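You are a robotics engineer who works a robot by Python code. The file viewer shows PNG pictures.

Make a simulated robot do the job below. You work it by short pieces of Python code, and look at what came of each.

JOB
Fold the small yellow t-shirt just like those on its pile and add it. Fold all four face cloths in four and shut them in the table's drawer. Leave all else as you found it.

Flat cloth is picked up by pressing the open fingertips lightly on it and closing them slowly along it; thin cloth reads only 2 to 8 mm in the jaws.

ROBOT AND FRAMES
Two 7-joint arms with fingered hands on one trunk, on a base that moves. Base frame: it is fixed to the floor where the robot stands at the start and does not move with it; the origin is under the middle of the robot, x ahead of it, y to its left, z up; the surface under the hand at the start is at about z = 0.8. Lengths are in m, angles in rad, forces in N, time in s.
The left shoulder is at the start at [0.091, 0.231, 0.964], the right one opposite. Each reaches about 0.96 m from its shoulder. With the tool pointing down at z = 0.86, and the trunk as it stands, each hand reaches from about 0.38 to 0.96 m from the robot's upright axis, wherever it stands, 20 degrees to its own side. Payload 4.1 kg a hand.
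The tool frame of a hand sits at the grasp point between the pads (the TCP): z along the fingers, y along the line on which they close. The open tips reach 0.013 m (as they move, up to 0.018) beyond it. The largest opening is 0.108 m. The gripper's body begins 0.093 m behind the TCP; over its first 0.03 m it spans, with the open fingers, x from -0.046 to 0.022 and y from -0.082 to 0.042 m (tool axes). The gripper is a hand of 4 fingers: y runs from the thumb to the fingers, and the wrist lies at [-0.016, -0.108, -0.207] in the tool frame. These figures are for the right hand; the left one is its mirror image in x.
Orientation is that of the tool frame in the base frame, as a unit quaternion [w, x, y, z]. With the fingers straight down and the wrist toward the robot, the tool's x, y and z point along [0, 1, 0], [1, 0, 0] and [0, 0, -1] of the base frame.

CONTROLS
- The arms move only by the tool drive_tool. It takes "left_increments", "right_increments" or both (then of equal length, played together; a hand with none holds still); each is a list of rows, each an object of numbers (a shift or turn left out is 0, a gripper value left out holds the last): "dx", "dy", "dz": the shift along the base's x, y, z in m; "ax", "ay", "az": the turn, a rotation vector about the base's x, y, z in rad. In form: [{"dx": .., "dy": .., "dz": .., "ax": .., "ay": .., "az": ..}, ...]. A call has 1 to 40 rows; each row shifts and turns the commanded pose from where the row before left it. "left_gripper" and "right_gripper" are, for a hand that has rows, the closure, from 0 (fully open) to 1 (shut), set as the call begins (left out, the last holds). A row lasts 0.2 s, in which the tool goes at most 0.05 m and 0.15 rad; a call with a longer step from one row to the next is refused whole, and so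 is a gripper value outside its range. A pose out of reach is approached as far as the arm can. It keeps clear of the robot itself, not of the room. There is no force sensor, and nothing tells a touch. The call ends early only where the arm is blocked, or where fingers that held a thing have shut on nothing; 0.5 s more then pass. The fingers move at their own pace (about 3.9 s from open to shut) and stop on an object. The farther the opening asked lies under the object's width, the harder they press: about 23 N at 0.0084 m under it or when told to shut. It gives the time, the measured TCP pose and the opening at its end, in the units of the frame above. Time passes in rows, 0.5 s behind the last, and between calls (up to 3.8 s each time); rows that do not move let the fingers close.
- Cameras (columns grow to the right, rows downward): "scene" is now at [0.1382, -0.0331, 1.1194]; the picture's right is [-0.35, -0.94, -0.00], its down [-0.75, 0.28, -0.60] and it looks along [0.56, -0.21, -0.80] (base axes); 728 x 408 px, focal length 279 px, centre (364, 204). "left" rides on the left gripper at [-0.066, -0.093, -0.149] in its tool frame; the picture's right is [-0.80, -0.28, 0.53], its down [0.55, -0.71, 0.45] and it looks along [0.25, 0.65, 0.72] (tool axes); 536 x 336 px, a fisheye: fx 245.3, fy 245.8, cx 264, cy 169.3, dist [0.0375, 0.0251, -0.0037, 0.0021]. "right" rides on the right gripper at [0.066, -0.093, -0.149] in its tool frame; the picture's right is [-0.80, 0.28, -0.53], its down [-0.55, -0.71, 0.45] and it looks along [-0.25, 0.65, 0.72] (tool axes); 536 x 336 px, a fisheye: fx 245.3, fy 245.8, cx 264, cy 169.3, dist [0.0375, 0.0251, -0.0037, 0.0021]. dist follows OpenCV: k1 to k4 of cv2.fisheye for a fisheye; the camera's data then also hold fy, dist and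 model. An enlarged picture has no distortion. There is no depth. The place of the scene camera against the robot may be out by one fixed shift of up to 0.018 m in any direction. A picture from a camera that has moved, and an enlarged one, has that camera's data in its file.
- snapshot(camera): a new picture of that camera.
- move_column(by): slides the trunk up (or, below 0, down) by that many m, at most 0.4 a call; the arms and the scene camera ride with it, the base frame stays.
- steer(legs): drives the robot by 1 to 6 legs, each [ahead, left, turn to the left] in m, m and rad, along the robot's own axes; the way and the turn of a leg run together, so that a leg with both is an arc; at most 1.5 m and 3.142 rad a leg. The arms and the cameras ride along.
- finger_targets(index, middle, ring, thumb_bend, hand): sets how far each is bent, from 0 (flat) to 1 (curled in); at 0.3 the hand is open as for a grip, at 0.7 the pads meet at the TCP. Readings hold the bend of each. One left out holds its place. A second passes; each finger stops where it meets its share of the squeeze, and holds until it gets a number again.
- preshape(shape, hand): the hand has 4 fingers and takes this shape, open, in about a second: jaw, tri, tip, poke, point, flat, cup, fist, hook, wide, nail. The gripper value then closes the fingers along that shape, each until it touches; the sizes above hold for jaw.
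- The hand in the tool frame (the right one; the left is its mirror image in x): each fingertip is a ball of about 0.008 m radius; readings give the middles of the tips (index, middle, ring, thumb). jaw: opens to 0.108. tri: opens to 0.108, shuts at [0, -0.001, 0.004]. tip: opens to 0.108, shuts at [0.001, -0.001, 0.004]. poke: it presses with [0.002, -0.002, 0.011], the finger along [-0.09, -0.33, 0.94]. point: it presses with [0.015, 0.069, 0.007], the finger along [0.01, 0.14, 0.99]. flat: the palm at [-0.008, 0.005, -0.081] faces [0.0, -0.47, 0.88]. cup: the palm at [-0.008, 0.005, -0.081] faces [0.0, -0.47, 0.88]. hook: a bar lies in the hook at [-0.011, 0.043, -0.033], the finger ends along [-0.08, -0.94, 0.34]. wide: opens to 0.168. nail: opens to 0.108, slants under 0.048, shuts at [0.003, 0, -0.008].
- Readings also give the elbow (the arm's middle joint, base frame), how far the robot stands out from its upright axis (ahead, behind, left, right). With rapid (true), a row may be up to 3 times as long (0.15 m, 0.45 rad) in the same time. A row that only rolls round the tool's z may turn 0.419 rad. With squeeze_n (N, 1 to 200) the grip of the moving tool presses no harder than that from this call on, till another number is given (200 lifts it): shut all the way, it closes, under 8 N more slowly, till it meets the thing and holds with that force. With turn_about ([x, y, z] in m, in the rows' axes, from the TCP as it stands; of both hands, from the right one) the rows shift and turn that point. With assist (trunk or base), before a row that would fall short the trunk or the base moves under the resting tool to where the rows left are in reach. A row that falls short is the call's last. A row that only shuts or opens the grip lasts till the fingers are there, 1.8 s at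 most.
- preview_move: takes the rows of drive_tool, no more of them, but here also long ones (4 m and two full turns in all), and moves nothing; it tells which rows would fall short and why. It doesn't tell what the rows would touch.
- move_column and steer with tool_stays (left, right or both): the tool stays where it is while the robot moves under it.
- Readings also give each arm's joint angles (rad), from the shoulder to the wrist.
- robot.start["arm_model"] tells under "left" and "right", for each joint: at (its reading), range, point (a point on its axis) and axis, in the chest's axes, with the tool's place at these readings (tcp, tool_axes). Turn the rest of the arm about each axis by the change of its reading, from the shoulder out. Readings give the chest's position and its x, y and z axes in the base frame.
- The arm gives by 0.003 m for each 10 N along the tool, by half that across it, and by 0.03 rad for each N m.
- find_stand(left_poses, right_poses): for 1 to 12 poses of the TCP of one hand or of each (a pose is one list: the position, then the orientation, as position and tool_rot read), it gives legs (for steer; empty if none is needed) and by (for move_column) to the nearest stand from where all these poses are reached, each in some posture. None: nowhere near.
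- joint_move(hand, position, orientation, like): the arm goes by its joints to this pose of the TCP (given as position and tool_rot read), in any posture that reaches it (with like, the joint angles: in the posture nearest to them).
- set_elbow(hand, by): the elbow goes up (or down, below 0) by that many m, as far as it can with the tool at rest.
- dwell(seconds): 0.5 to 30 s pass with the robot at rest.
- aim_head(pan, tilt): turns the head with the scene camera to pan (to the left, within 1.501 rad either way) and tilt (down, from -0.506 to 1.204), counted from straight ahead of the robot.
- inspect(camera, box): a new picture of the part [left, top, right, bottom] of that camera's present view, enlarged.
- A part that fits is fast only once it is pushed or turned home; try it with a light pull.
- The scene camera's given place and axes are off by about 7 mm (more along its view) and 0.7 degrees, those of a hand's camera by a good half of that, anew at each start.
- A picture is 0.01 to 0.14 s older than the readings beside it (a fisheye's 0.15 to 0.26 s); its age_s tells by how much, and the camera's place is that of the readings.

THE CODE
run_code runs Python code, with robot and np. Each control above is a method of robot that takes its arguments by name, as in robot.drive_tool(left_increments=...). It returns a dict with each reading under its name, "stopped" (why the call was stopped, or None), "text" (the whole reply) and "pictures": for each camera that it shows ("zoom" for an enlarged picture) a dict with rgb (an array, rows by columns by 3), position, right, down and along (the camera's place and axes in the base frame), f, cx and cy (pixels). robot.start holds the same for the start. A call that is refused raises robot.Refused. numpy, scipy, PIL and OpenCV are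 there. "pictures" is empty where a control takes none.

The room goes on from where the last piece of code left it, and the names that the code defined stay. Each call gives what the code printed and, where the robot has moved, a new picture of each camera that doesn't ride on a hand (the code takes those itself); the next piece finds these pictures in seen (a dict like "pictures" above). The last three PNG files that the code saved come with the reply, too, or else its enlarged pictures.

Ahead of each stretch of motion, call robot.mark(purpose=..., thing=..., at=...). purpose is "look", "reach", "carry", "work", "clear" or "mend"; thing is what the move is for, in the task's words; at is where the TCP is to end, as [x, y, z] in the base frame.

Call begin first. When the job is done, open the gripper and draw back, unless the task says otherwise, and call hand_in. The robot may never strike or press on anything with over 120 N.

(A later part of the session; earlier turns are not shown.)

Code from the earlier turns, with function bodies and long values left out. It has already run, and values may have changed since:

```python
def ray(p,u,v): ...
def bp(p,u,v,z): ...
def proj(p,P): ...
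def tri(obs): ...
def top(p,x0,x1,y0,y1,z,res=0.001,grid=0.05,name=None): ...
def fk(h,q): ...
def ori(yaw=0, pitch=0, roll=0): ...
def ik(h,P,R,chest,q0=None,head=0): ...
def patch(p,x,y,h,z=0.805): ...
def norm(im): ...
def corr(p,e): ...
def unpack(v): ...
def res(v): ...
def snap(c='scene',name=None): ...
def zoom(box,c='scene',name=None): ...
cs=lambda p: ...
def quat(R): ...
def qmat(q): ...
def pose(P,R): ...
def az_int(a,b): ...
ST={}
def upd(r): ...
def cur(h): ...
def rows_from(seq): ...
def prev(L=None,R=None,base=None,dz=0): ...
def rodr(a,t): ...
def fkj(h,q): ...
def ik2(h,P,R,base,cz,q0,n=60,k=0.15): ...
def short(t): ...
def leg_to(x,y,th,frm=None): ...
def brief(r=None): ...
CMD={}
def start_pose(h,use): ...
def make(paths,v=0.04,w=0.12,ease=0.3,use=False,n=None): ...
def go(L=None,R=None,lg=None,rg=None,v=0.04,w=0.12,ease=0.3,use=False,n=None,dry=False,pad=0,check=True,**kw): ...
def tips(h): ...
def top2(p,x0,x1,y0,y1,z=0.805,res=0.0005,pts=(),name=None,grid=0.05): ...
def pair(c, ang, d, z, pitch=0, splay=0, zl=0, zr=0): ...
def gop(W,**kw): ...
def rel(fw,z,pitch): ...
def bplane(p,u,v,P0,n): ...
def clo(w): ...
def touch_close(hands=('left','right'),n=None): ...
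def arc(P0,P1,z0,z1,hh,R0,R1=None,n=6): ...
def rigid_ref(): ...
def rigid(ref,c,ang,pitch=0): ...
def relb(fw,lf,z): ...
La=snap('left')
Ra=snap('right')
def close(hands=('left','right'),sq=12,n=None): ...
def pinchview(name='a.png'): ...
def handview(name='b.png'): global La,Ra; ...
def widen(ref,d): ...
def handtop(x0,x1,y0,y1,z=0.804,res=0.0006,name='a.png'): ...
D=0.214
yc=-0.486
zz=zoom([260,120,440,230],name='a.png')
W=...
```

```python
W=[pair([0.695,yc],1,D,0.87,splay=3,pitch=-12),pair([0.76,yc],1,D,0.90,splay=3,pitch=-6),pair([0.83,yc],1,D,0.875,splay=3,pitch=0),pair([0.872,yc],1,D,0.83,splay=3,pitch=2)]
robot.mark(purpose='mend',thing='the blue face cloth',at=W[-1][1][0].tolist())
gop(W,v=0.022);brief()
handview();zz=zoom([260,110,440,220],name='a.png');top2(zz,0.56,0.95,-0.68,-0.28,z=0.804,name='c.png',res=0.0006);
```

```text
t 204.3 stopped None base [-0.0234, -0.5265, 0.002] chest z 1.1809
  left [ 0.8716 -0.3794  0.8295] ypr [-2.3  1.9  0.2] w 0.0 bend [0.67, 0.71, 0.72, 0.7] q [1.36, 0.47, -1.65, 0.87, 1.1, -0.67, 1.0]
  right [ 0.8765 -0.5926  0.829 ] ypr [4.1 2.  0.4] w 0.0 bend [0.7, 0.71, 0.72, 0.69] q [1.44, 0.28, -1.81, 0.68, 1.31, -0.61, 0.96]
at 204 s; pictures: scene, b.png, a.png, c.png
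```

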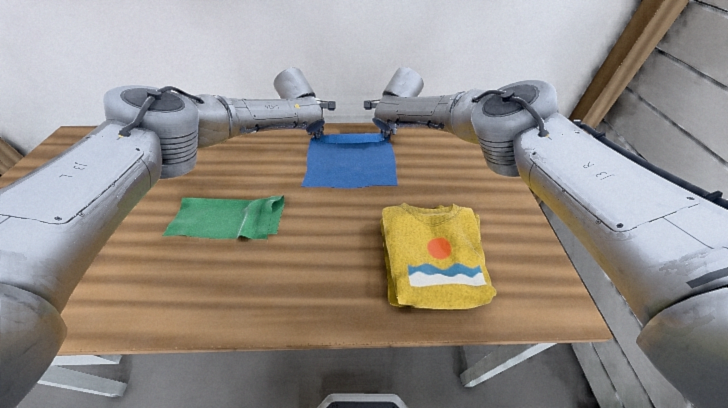

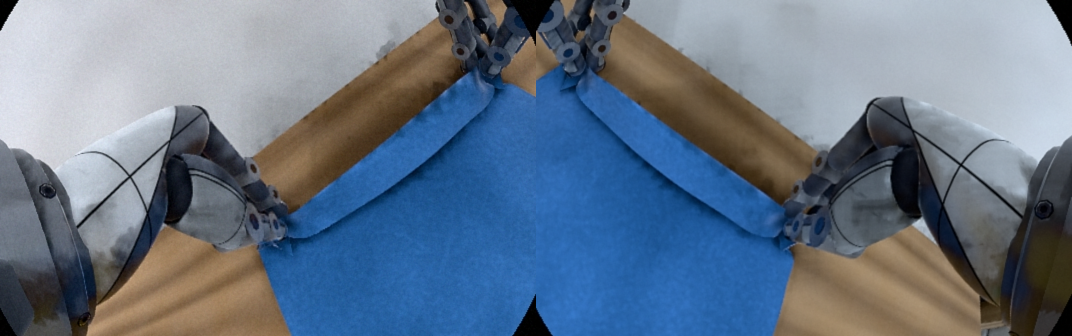

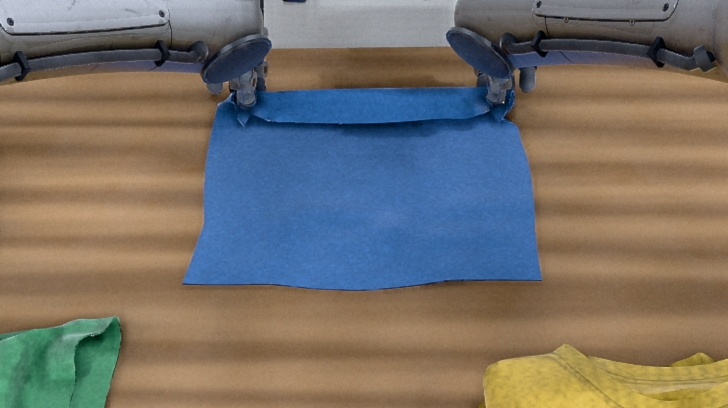

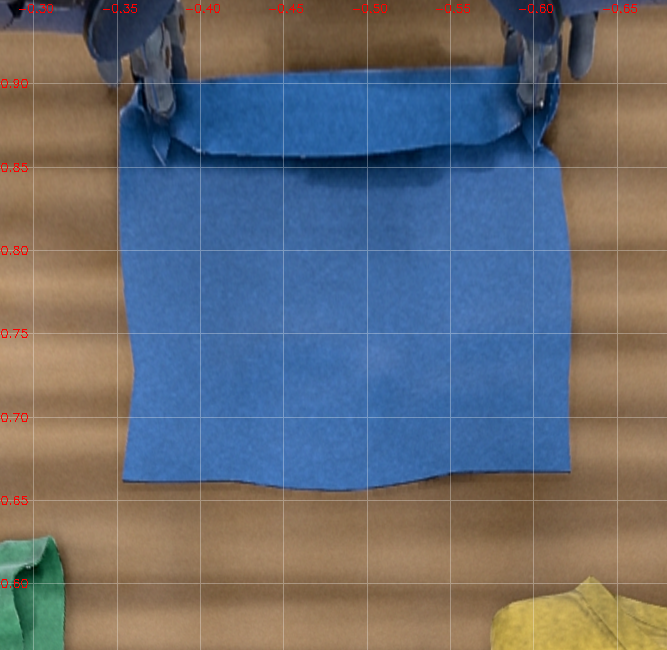

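```python
W=[pair([0.858,yc],1,D,0.857,splay=3,pitch=0),pair([0.82,yc],1,D,0.88,splay=3,pitch=-4),pair([0.775,yc],1,D,0.879,splay=3,pitch=-10),pair([0.738,yc],1,D,0.852,splay=3,pitch=-15),pair([0.734,yc],1,D,0.824,splay=3,pitch=-15)]
robot.mark(purpose='work',thing='the blue face cloth',at=W[-1][1][0].tolist())
gop(W,v=0.02);brief()
handview();handtop(0.60,0.84,-0.66,-0.31,z=0.806)
```

```text
t 207.3 stopped None base [-0.0234, -0.5265, 0.002] chest z 1.18
  left [ 0.7303 -0.3793  0.825 ] ypr [ -1.8 -15.   -0.1] w 0.0 bend [0.67, 0.71, 0.72, 0.7] q [1.41, 0.72, -1.68, 1.44, 1.22, -0.93, 1.17]
  right [ 0.7322 -0.5932  0.8253] ypr [  4.1 -14.7  -0.2] w 0.0 bend [0.7, 0.71, 0.72, 0.69] q [1.56, 0.55, -1.87, 1.36, 1.33, -0.83, 1.25]
at 207 s; pictures: scene, b.png, a.png
```

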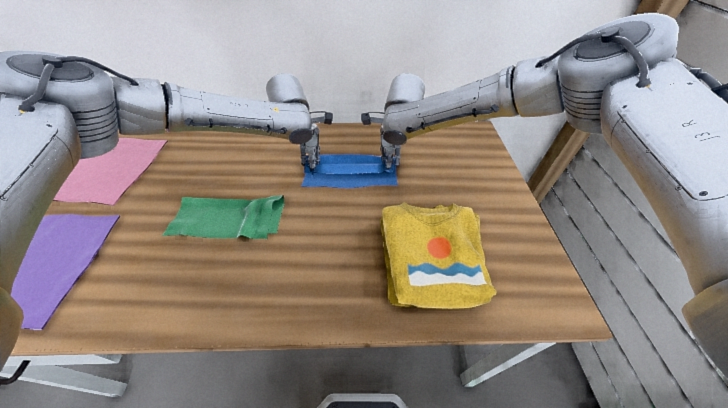

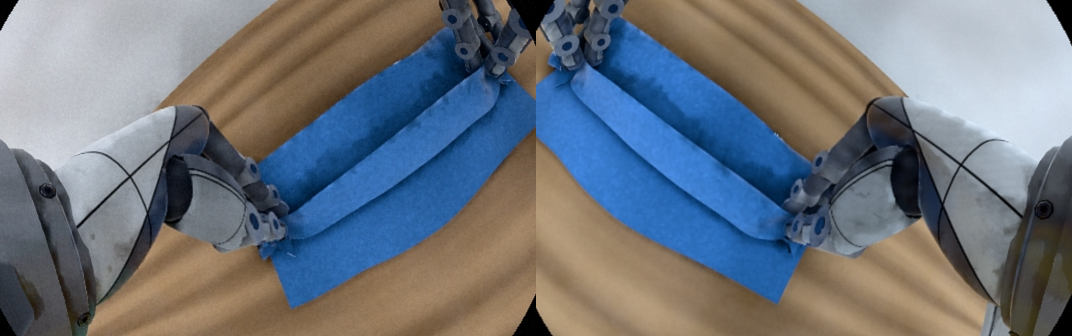

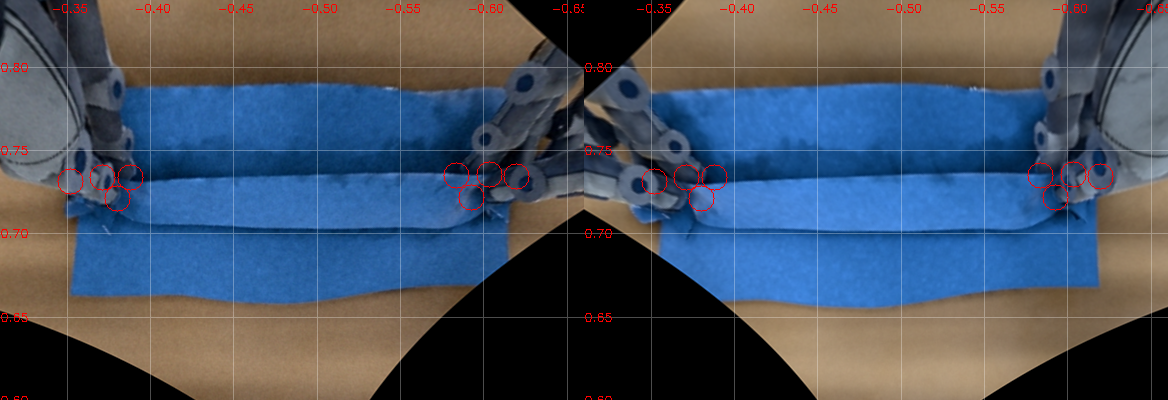

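```python
robot.mark(purpose='clear',thing='the blue face cloth',at=[0.68,-0.62,0.93])
gop([pair([0.719,yc],1,D,0.824,splay=3,pitch=-8)],lg=clo(0.028),rg=clo(0.028),n=6,ease=0)
W=[pair([0.68,yc],1,D,0.823,splay=3,pitch=-4),pair([0.662,yc],1,D,0.835,splay=3,pitch=-4),pair([0.66,yc],1,D+0.08,0.93,splay=25)]
gop(W,v=0.022);brief()
handview();zz=zoom([260,120,440,230],name='a.png');top2(zz,0.56,0.9,-0.68,-0.28,z=0.806,name='c.png',res=0.0006);
```

```text
t 211.7 stopped None base [-0.0235, -0.5265, 0.002] chest z 1.1784
  left [ 0.6565 -0.3388  0.9315] ypr [-24.1   0.4  -0.1] w 0.0276 bend [0.59, 0.6, 0.6, 0.59] q [1.48, 1.14, -1.72, 1.99, 0.9, -0.71, 1.12]
  right [ 0.6626 -0.6333  0.9309] ypr [25.9  0.4  0.4] w 0.027 bend [0.6, 0.59, 0.6, 0.6] q [1.68, 0.96, -1.95, 1.93, 0.84, -0.62, 1.36]
at 212 s; pictures: scene, b.png, a.png, c.png
```

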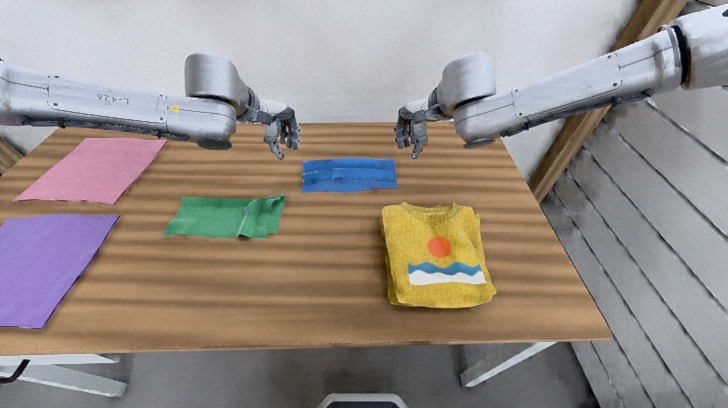

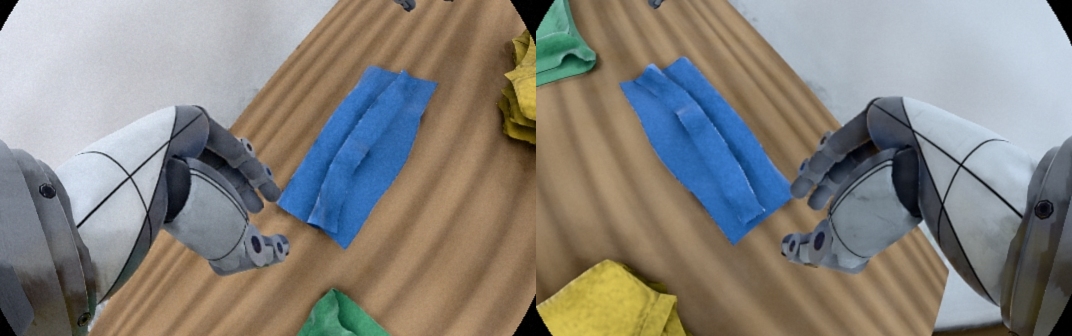

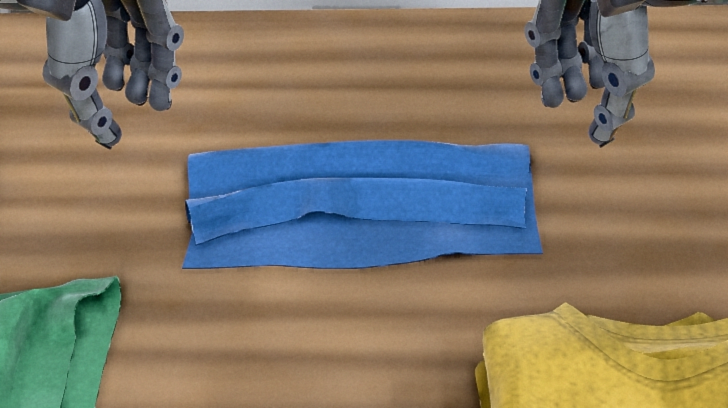

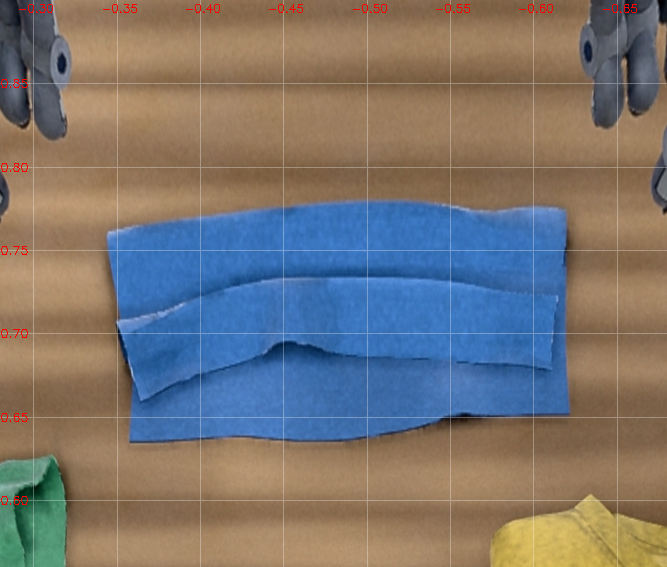

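```python
PL=np.array([0.757,-0.369]);PR=np.array([0.765,-0.596]);YL,YR=0,1
robot.mark(purpose='mend',thing='the blue face cloth',at=[*PR,0.811])
go(L=[([0.74,-0.362,0.88],ori(-6)),([*PL,0.835],ori(YL))],R=[([0.745,-0.603,0.88],ori(7)),([*PR,0.835],ori(YR))],lg=clo(0.03),rg=clo(0.03),v=0.035);brief()
handview();handtop(0.60,0.84,-0.66,-0.31,z=0.806)
```

```text
t 213.8 stopped None base [-0.0234, -0.5265, 0.002] chest z 1.1806
  left [ 0.759  -0.3681  0.8332] ypr [-0.  -0.2 -0.2] w 0.0291 bend [0.58, 0.59, 0.59, 0.59] q [1.35, 0.77, -1.69, 1.52, 0.79, -0.86, 1.46]
  right [ 0.7655 -0.5963  0.8337] ypr [ 1.1 -0.2 -0.1] w 0.0288 bend [0.59, 0.59, 0.59, 0.6] q [1.52, 0.58, -1.91, 1.43, 0.88, -0.79, 1.62]
at 214 s; pictures: scene, b.png, a.png
```

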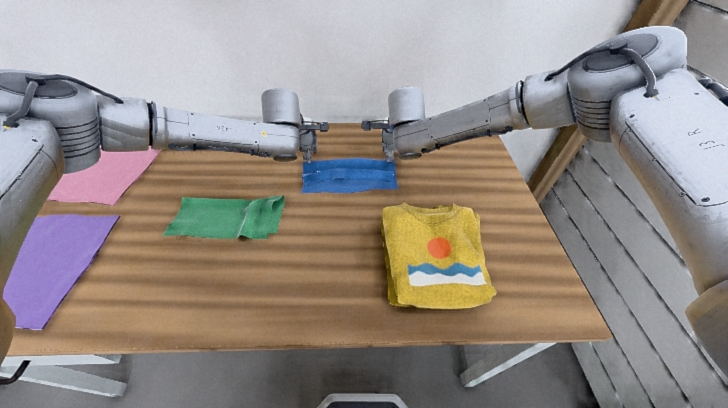

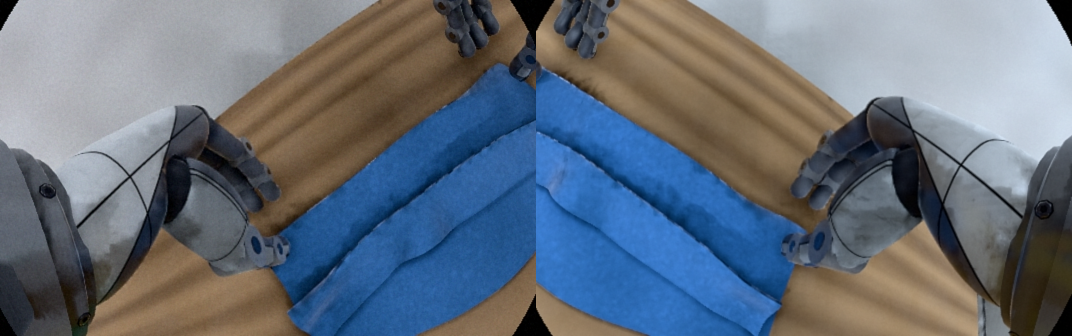

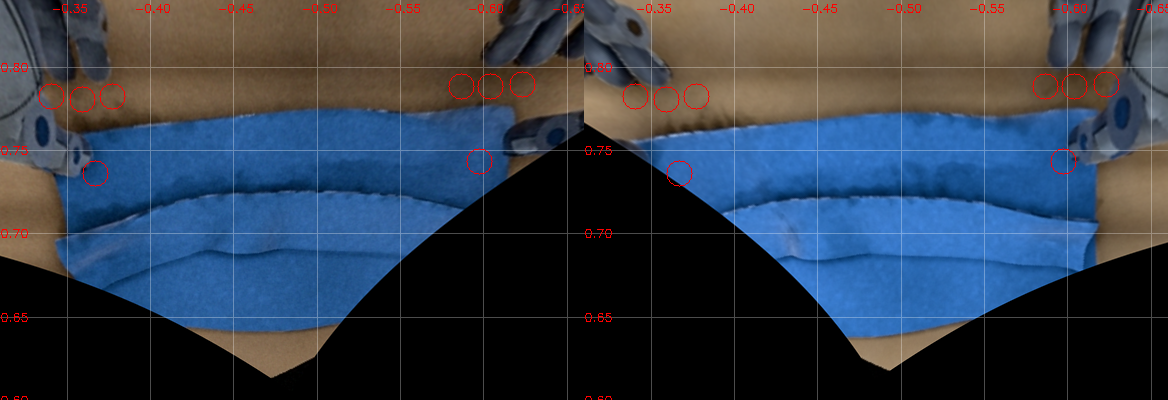

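```python
PL=np.array([0.749,-0.368]);PR=np.array([0.761,-0.596])
go(L=[([*PL,0.823],ori(YL)),([*PL,0.811],ori(YL))],R=[([*PR,0.823],ori(YR)),([*PR,0.811],ori(YR))],v=0.01)
close();brief();print(ST['left_fingertips'],ST['right_fingertips']);pinchview()
ref=rigid_ref()
W=[rigid(ref,ref['c']+[-0.004,0,0.035],ref['ang']),rigid(ref,[0.725,-0.482,0.92],2),rigid(ref,[0.69,-0.482,0.975],1.5)]
gop(W,v=0.025);brief();handview();zz=zoom([260,100,440,220],name='c.png')
```

```text
t 217.4 stopped None base [-0.0234, -0.5265, 0.002] chest z 1.1789
  left [ 0.7488 -0.3684  0.8141] ypr [ 0.  -0.1  0.2] w 0.0 bend [0.7, 0.71, 0.72, 0.68] q [1.31, 0.77, -1.7, 1.52, 0.74, -0.86, 1.49]
  right [ 0.7612 -0.5955  0.8152] ypr [ 1.1 -0.2  0.1] w 0.0 bend [0.71, 0.71, 0.72, 0.65] q [1.49, 0.57, -1.92, 1.41, 0.85, -0.77, 1.65]
[[-0.0101, 0.0026, 0.0038], [0.0101, 0.0043, 0.0036], [0.0269, -0.0002, 0.0002], [-0.0009, -0.0103, 0.0026]] [[0.0079, -0.0013, 0.003], [-0.0098, 0.001, 0.0053], [-0.0268, 0.0002, 0.0017], [0.0002, -0.0147, 0.0032]]
t 219.9 stopped None base [-0.0235, -0.5265, 0.002] chest z 1.1794
  left [ 0.6863 -0.3674  0.9715] ypr [-1.6 -0.2 -0. ] w 0.0 bend [0.7, 0.71, 0.72, 0.68] q [1.54, 1.01, -1.64, 1.93, 0.93, -1.06, 1.48]
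  right [ 0.6929 -0.5959  0.9719] ypr [-0.6  0.2  0.1] w 0.0 bend [0.71, 0.71, 0.72, 0.67] q [1.76, 0.8, -1.86, 1.85, 0.98, -1.0, 1.72]
at 222 s; pictures: scene, a.png, b.png, c.png
```

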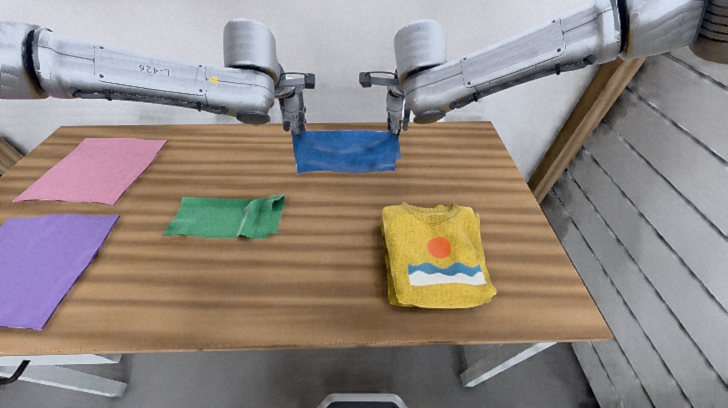

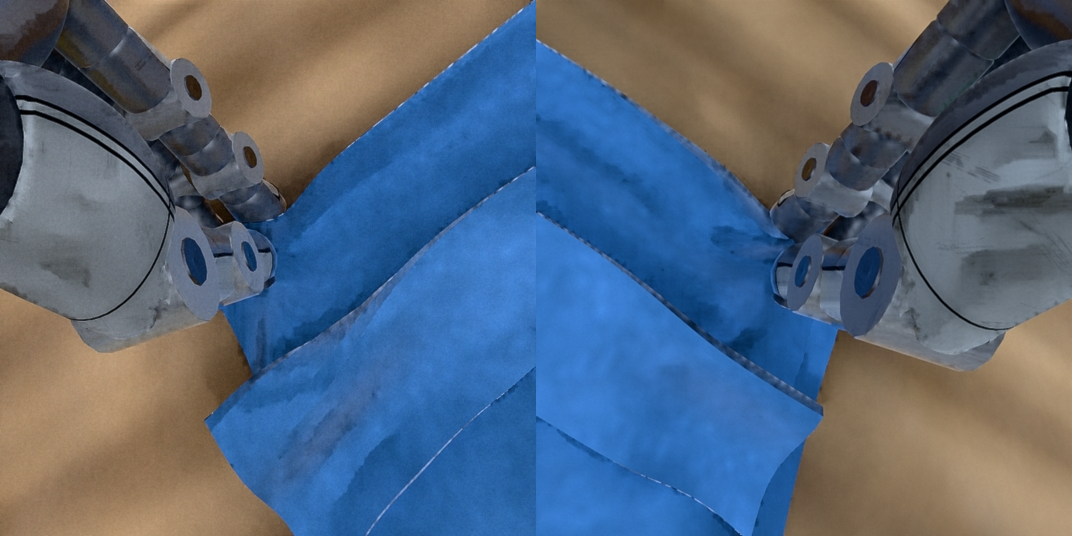

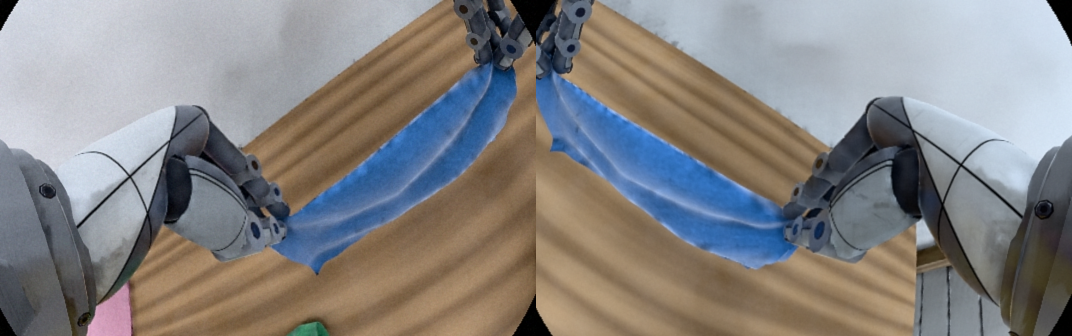

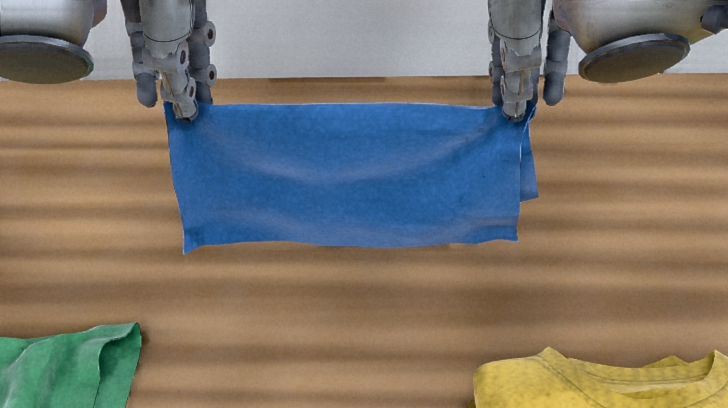

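```python
ref2=widen(ref,0.004);yc=-0.482
W=[rigid(ref2,[0.62,yc,0.95],1.5,-10),rigid(ref2,[0.64,yc,0.92],1.5,-12),rigid(ref2,[0.68,yc,0.897],1.5,-13),rigid(ref2,[0.725,yc,0.86],1.5,-14),rigid(ref2,[0.762,yc,0.822],1.5,-15)]
robot.mark(purpose='work',thing='the blue face cloth',at=W[-1][1][0].tolist())
gop(W,v=0.022);brief();handview();zz=zoom([260,120,440,230],name='a.png');top2(zz,0.56,0.9,-0.68,-0.28,z=0.806,name='c.png',res=0.0006);
```

```text
t 225.7 stopped None base [-0.0234, -0.5265, 0.002] chest z 1.1786
  left [ 0.7593 -0.3667  0.821 ] ypr [ -1.9 -14.9  -0.7] w 0.0 bend [0.7, 0.71, 0.72, 0.68] q [1.4, 0.67, -1.66, 1.29, 1.29, -0.9, 1.04]
  right [ 0.7652 -0.598   0.8218] ypr [ -0.7 -15.3  -0.7] w 0.0 bend [0.71, 0.71, 0.72, 0.67] q [1.53, 0.47, -1.84, 1.16, 1.42, -0.87, 1.16]
at 226 s; pictures: scene, b.png, a.png, c.png
```

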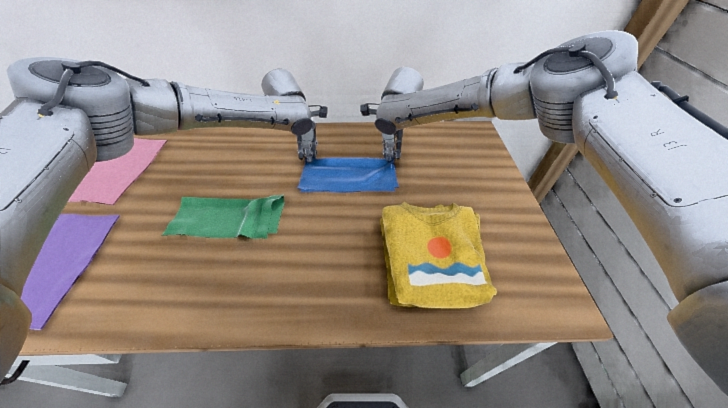

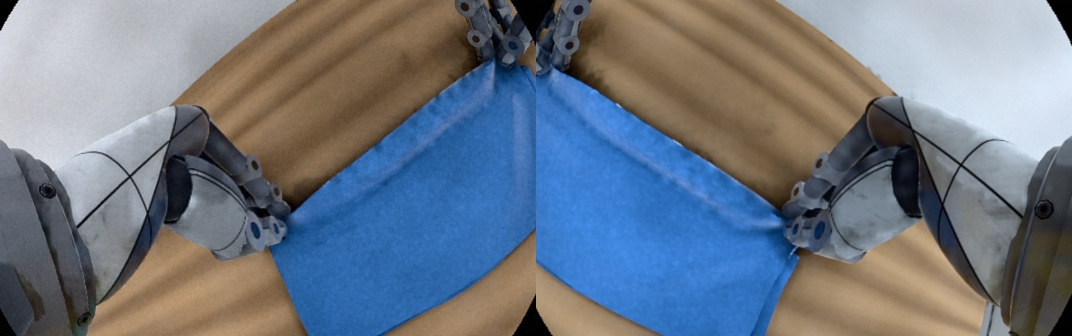

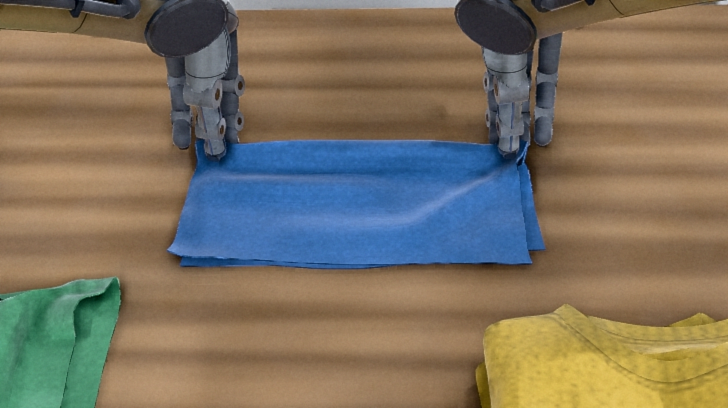

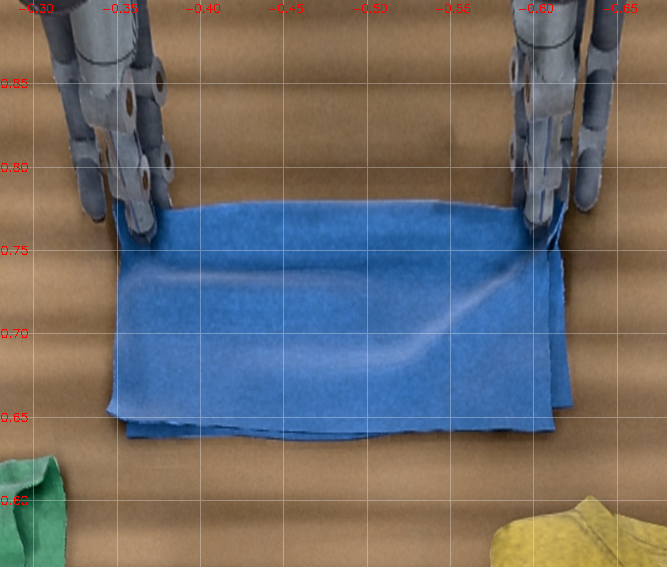

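```python
robot.mark(purpose='clear',thing='the blue face cloth',at=[0.66,-0.62,0.97])
gop([rigid(ref2,[0.773,yc,0.824],1.5,-8)],lg=clo(0.03),rg=clo(0.03),n=6,ease=0)
W=[rigid(ref2,[0.79,yc,0.832],1.5,-3),rigid(ref2,[0.785,yc,0.885],1.5,0),pair([0.66,-0.50],0,0.30,0.98)]
gop(W,v=0.035);brief()
zz=zoom([260,120,440,230],name='a.png');top2(zz,0.56,0.9,-0.68,-0.28,z=0.806,name='c.png',res=0.0006)
for base in [(-0.10,0.12,0.0),(-0.08,0.10,0.0),(-0.12,0.12,0.0)]:
    W=[pair([0.5,0.22],1.5,0.235,0.92),pair([0.42,0.22],1.5,0.235,0.811),pair([0.40,0.215],1.5,0.235,0.93),pair([0.30,0.21],1.5,0.235,0.935,pitch=-10),pair([0.43,0.205],1.5,0.235,0.822,pitch=-15),
       pair([0.735,0.255],1.5,0.235,0.811),pair([0.70,0.2],1.5,0.235,0.98),pair([0.32,-0.12],1.5,0.235,0.94,pitch=-10),pair([0.44,-0.12],1.5,0.235,0.822,pitch=-15)]
    print(base,short(prev([w[0] for w in W],[w[1] for w in W],base))[:500])
```

```text
t 231.0 stopped None base [-0.0235, -0.5265, 0.002] chest z 1.1791
  left [ 0.659  -0.3503  0.9807] ypr [0.3 0.2 0.1] w 0.03 bend [0.59, 0.59, 0.59, 0.59] q [1.54, 1.08, -1.63, 2.05, 0.9, -1.11, 1.54]
  right [ 0.6593 -0.6508  0.9809] ypr [ 0.1 -0.1  0.2] w 0.0312 bend [0.59, 0.59, 0.59, 0.58] q [1.76, 0.96, -1.88, 2.02, 0.94, -1.0, 1.71]
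(-0.1, 0.12, 0.0) left hand would fall short: row 3, 4, 5 (row 3: joint 3, 4 at its end (1 is at the shoulder); short by 0.016 m and 0.0 rad; another posture of the arm reaches the last pose; with assist the robot looks for a place from which the r / right hand would fall short: row 4, 8 (row 4: joint 3, 4, 7 at its end (1 is at the shoulder); short by 0.019 m and 0.035 rad; another posture of the arm reaches the last pose; with assist the robot looks for a place from which th
(-0.08, 0.1, 0.0) left hand would fall short: row 3, 4, 5 (row 3: joint 4, 6 at its end (1 is at the shoulder); short by 0.031 m and 0.0 rad; another posture of the arm reaches the last pose; with assist the robot looks for a place from which the r / right hand would fall short: row 4, 8, 9 (row 4: joint 4, 7 at its end (1 is at the shoulder); short by 0.033 m and 0.052 rad; another posture of the arm reaches the last pose; with assist the robot looks for a place from which th
(-0.12, 0.12, 0.0) left hand would fall short: row 4, 5 (row 4: joint 3, 4 at its end (1 is at the shoulder); short by 0.088 m and 0.157 rad; another posture of the arm reaches the last pose; with assist the robot looks for a place from which the ro / right hand would fall short: row 8 (row 8: joint 3, 4 at its end (1 is at the shoulder); short by 0.027 m and 0.017 rad; another posture of the arm reaches the last pose; with assist the robot looks for a place from which the rows
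at 231 s; pictures: scene, a.png, c.png
```

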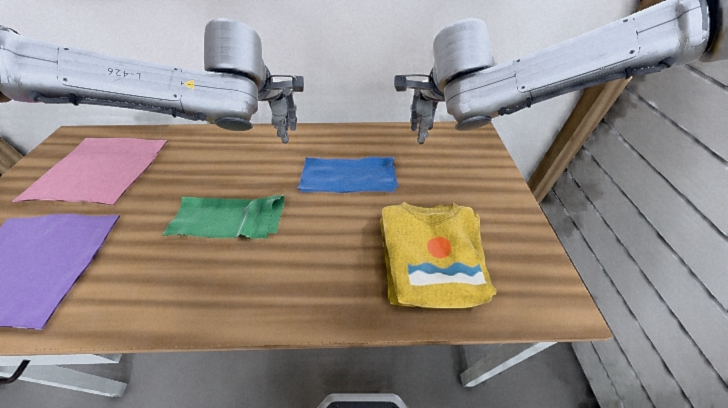

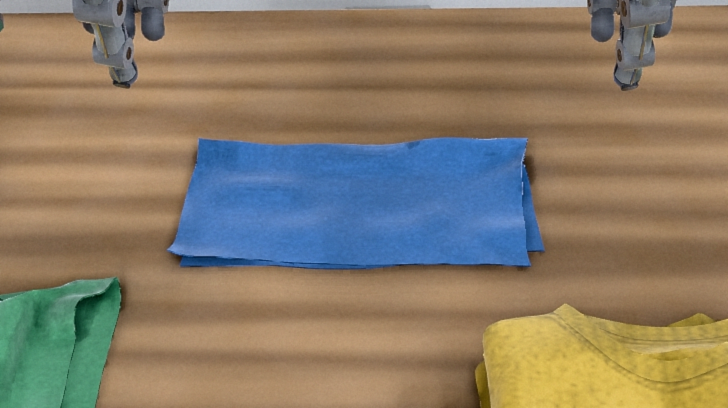

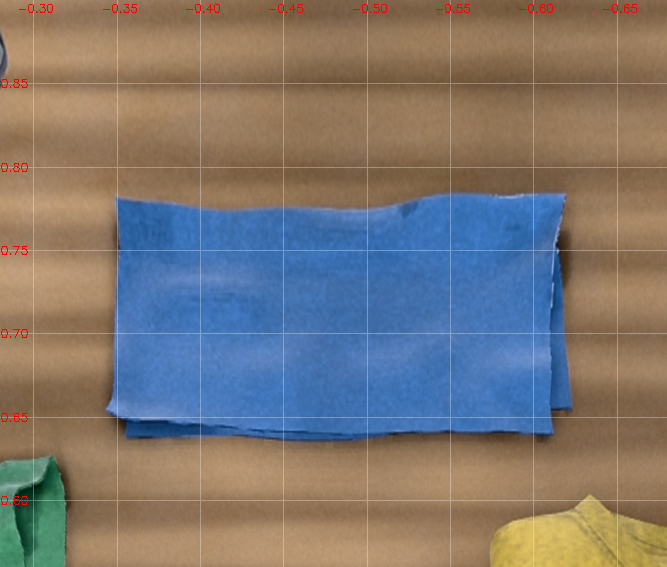

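```python
for base,dz in [((-0.12,0.10,0.0),0),((-0.14,0.10,0.0),0),((-0.12,0.10,0.0),0.06),((-0.14,0.10,0.0),0.03)]:
    W=[pair([0.5,0.22],1.5,0.235,0.92),pair([0.42,0.22],1.5,0.235,0.811),pair([0.47,0.215],1.5,0.235,0.945,pitch=10),pair([0.40,0.21],1.5,0.235,0.90,pitch=10),pair([0.30,0.205],1.5,0.235,0.822,pitch=10),pair([0.275,0.205],1.5,0.235,0.83,pitch=3),pair([0.33,0.205],1.5,0.235,0.89,pitch=0),
       pair([0.735,0.255],1.5,0.235,0.811),pair([0.70,0.2],1.5,0.235,0.98),pair([0.47,-0.12],1.5,0.235,0.945,pitch=10),pair([0.30,-0.12],1.5,0.235,0.822,pitch=10),pair([0.275,-0.12],1.5,0.235,0.83,pitch=3)]
    print(base,dz,short(prev([w[0] for w in W],[w[1] for w in W],base,dz))[:500])
```

```text
(-0.12, 0.1, 0.0) 0 left hand would fall short: row 5, 6, 7 (row 5: the arm would meet the robot's body; short by 0.039 m and 0.0 rad; another posture of the arm reaches the last pose; with assist the robot looks for a place from which the rows are i
(-0.14, 0.1, 0.0) 0 left hand would fall short: row 6, 7 (row 6: the arm would meet the robot's body; short by 0.016 m and 0.07 rad; another posture of the arm reaches the last pose; with assist the robot looks for a place from which the rows are in  / right hand would fall short: row 8 (row 8: the arm is stretched; short by 0.015 m and 0.0 rad; another posture of the arm reaches the last pose; with assist the robot looks for a place from which the rows are in reach)
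(-0.12, 0.1, 0.0) 0.06 right hand would fall short: row 8 (row 8: the arm is stretched; short by 0.014 m and 0.0 rad; another posture of the arm reaches the last pose; with assist the robot looks for a place from which the rows are in reach)
(-0.14, 0.1, 0.0) 0.03 right hand would fall short: row 8 (row 8: the arm is stretched; short by 0.023 m and 0.0 rad; another posture of the arm reaches the last pose; with assist the robot looks for a place from which the rows are in reach)
at 231 s; pictures: scene
```

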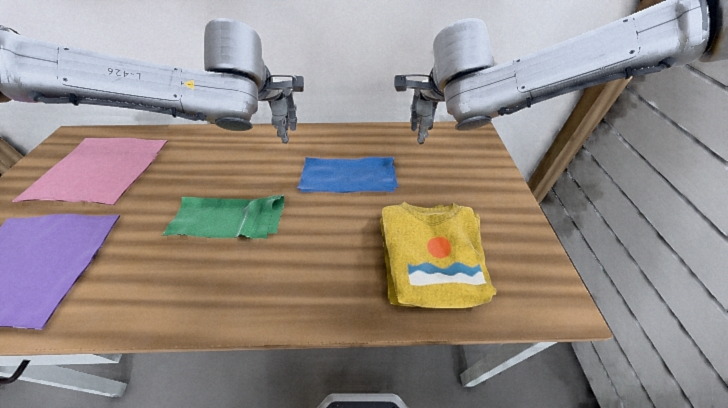

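```python
for base,dz in [((-0.10,0.13,0.0),0.06),((-0.11,0.14,0.0),0.04),((-0.09,0.12,0.0),0.06),((-0.11,0.15,0.0),0.02)]:
    print(base,dz,short(prev([w[0] for w in W],[w[1] for w in W],base,dz))[:500])
```

```text
(-0.1, 0.13, 0.0) 0.06 every row is in reach
(-0.11, 0.14, 0.0) 0.04 every row is in reach
(-0.09, 0.12, 0.0) 0.06 every row is in reach
(-0.11, 0.15, 0.0) 0.02 left hand would fall short: row 6, 7 (row 6: the arm would meet the robot's body; short by 0.003 m and 0.017 rad; another posture of the arm reaches the last pose; with assist the robot looks for a place from which the rows are in
at 231 s; pictures: scene
```

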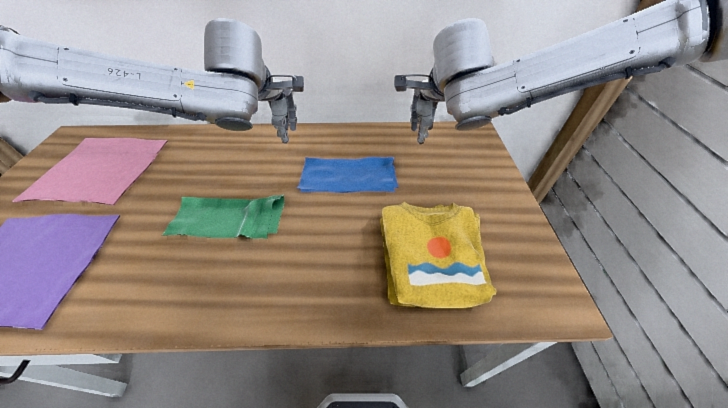

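```python
robot.mark(purpose='reach',thing='the purple face cloth',at=[0.42,0.105,0.84])
upd(robot.steer(legs=[leg_to(-0.10,0.13,0.0)]));upd(robot.move_column(by=0.055));CMD.clear();brief()
S9=snap();zz=zoom([260,110,440,300]);handview()
top2(zz,0.22,0.92,0.0,0.48,z=0.804,name='c.png',res=0.0007);handtop(0.5,0.92,0.0,0.48,res=0.0008)
```

```text
t 235.8 stopped None base [-0.0983, 0.1223, 0.004] chest z 1.2328
  left [0.584  0.3047 1.0343] ypr [0.5 0.2 0.1] w 0.03 bend [0.59, 0.59, 0.59, 0.59] q [1.54, 1.08, -1.63, 2.05, 0.91, -1.11, 1.54]
  right [0.5846 0.0051 1.0349] ypr [ 0.2 -0.2  0.2] w 0.0312 bend [0.59, 0.59, 0.59, 0.58] q [1.76, 0.96, -1.88, 2.02, 0.94, -1.0, 1.71]
at 236 s; pictures: scene, b.png, c.png, a.png
```

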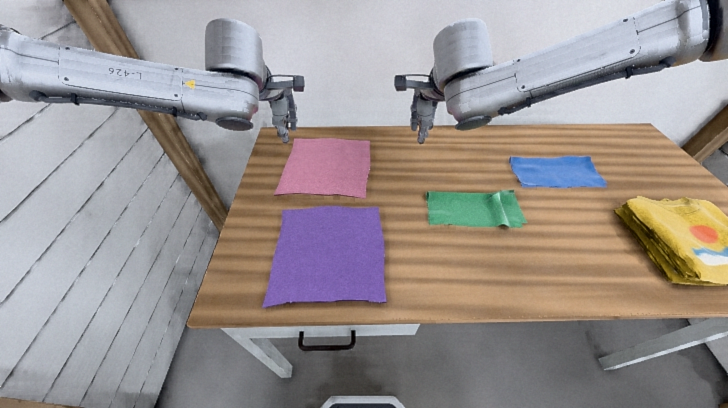

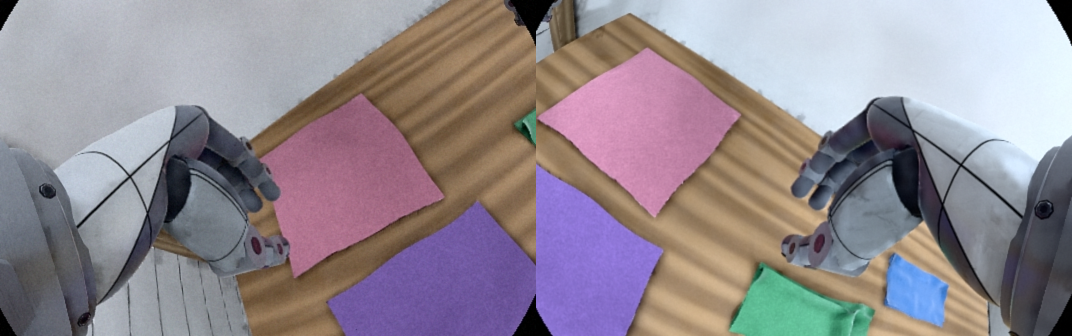

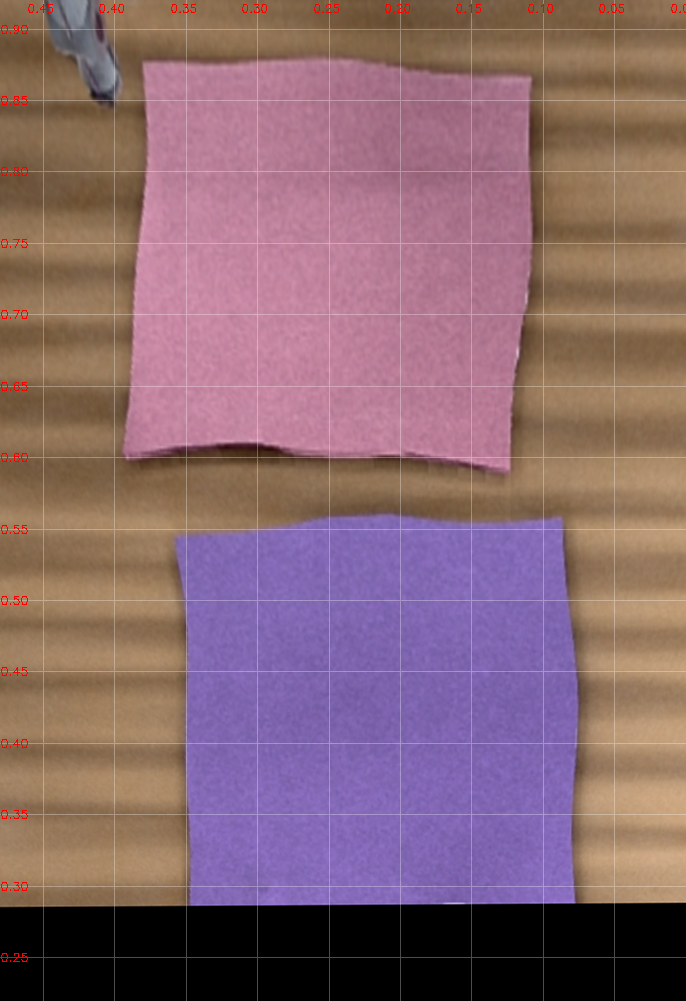

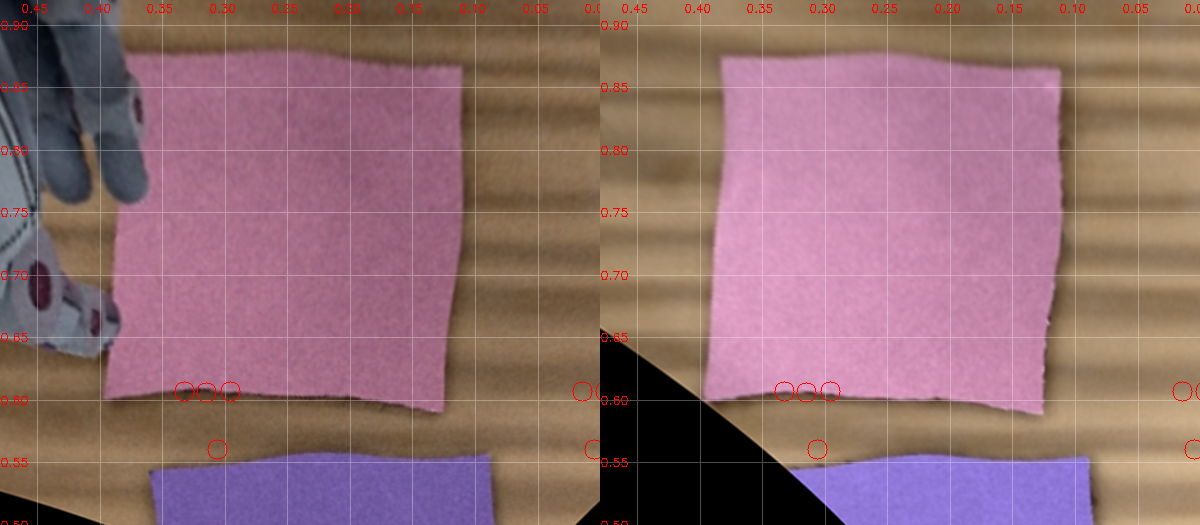

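```python
PL=np.array([0.410,0.327]);PR=np.array([0.419,0.100]);Y=2.3
robot.mark(purpose='reach',thing='the purple face cloth',at=[*PR,0.811])
go(L=[([0.45,0.323,0.90],ori(Y)),([*PL,0.835],ori(Y))],R=[([0.455,0.085,0.90],ori(Y)),([*PR,0.835],ori(Y))],lg=clo(0.045),rg=clo(0.045))
handview();handtop(0.24,0.6,0.04,0.40)
go(L=[([*PL,0.811],ori(Y))],R=[([*PR,0.811],ori(Y))],v=0.009);brief()
robot.mark(purpose='work',thing='the purple face cloth',at=[0.47,0.10,0.95])
close();ref=rigid_ref();ref2=widen(ref,0.004)
gop([rigid(ref,ref['c']+[0,0,0.035],ref['ang']),rigid(ref2,[0.435,0.213,0.92],2,4),rigid(ref2,[0.475,0.213,0.955],1.5,10)],v=0.025);brief()
handview();zz=zoom([240,150,420,300],name='c.png')
```

```text
t 240.1 stopped None base [-0.0983, 0.1223, 0.004] chest z 1.2344
  left [0.4099 0.3269 0.8149] ypr [ 2.4  0.3 -0. ] w 0.0456 bend [0.54, 0.54, 0.53, 0.52] q [1.02, 1.05, -1.82, 2.26, 0.14, -1.25, 1.96]
  right [0.4196 0.0999 0.815 ] ypr [ 2.3  0.2 -0. ] w 0.0453 bend [0.54, 0.54, 0.53, 0.53] q [1.36, 0.6, -2.03, 2.13, 0.36, -1.32, 2.23]
t 245.1 stopped None base [-0.0983, 0.1223, 0.004] chest z 1.2339
  left [0.4729 0.3292 0.9516] ypr [ 1.6  9.7 -0.2] w 0.0 bend [0.69, 0.7, 0.72, 0.7] q [1.24, 1.18, -1.72, 2.38, 0.27, -1.28, 1.88]
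  right [0.4796 0.0985 0.9511] ypr [ 1.2  9.7 -0.2] w 0.0 bend [0.7, 0.71, 0.72, 0.67] q [1.57, 0.72, -1.92, 2.24, 0.47, -1.4, 2.17]
at 247 s; pictures: scene, a.png, b.png, c.png
```

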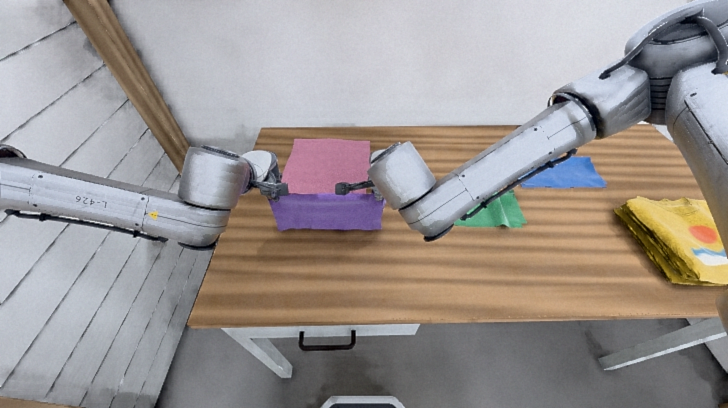

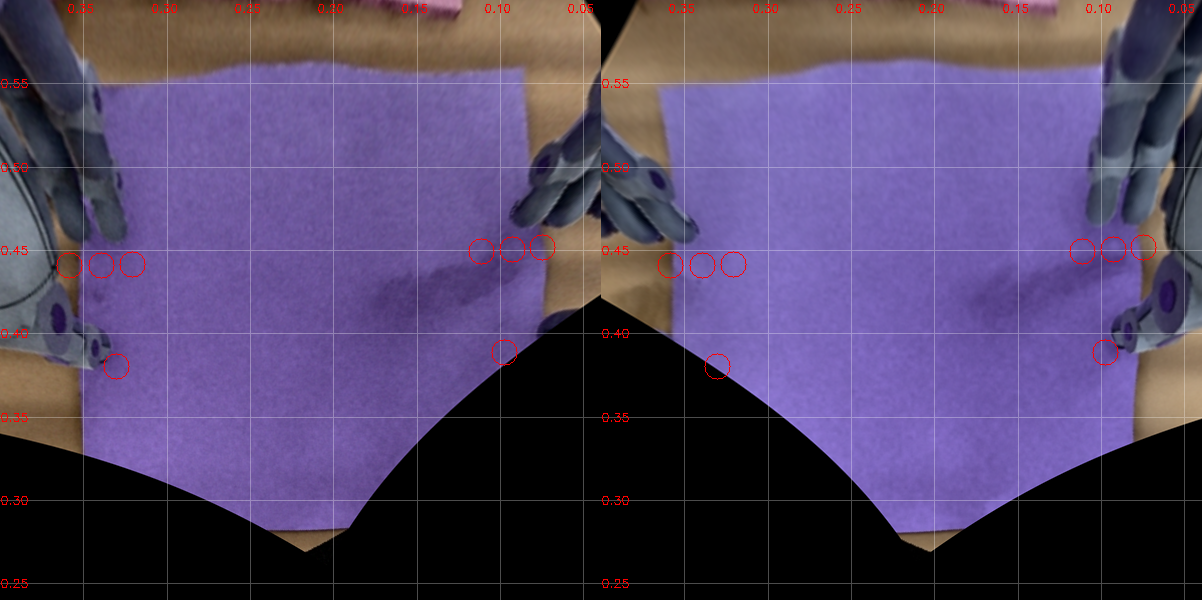

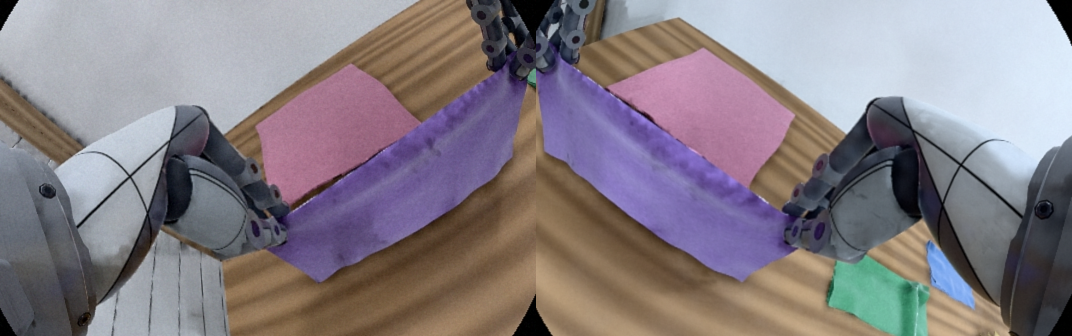

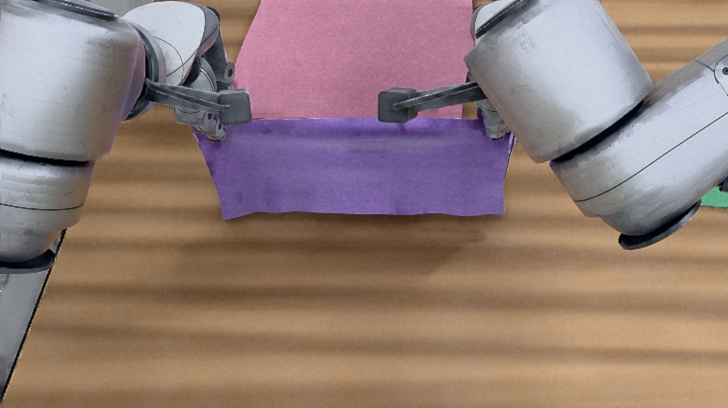

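```python
yc=0.205
W=[rigid(ref2,[0.45,yc,0.922],1.5,11),rigid(ref2,[0.405,yc,0.898],1.5,11),rigid(ref2,[0.355,yc,0.86],1.5,11),rigid(ref2,[0.312,yc,0.822],1.5,11)]
robot.mark(purpose='work',thing='the purple face cloth',at=W[-1][1][0].tolist())
gop(W,v=0.022);brief();handview();zz=zoom([250,220,430,340],name='c.png')
```

```text
t 250.7 stopped None base [-0.0983, 0.1223, 0.004] chest z 1.2342
  left [0.3089 0.3198 0.8219] ypr [ 1.1 11.  -0.1] w 0.0 bend [0.69, 0.7, 0.72, 0.7] q [0.82, 1.02, -1.97, 2.44, -0.35, -1.58, 2.05]
  right [0.3143 0.0894 0.8219] ypr [ 1.7 11.1  0.1] w 0.0 bend [0.7, 0.71, 0.72, 0.67] q [1.24, 0.48, -2.19, 2.36, 0.07, -1.82, 2.44]
at 251 s; pictures: scene, b.png, c.png
```

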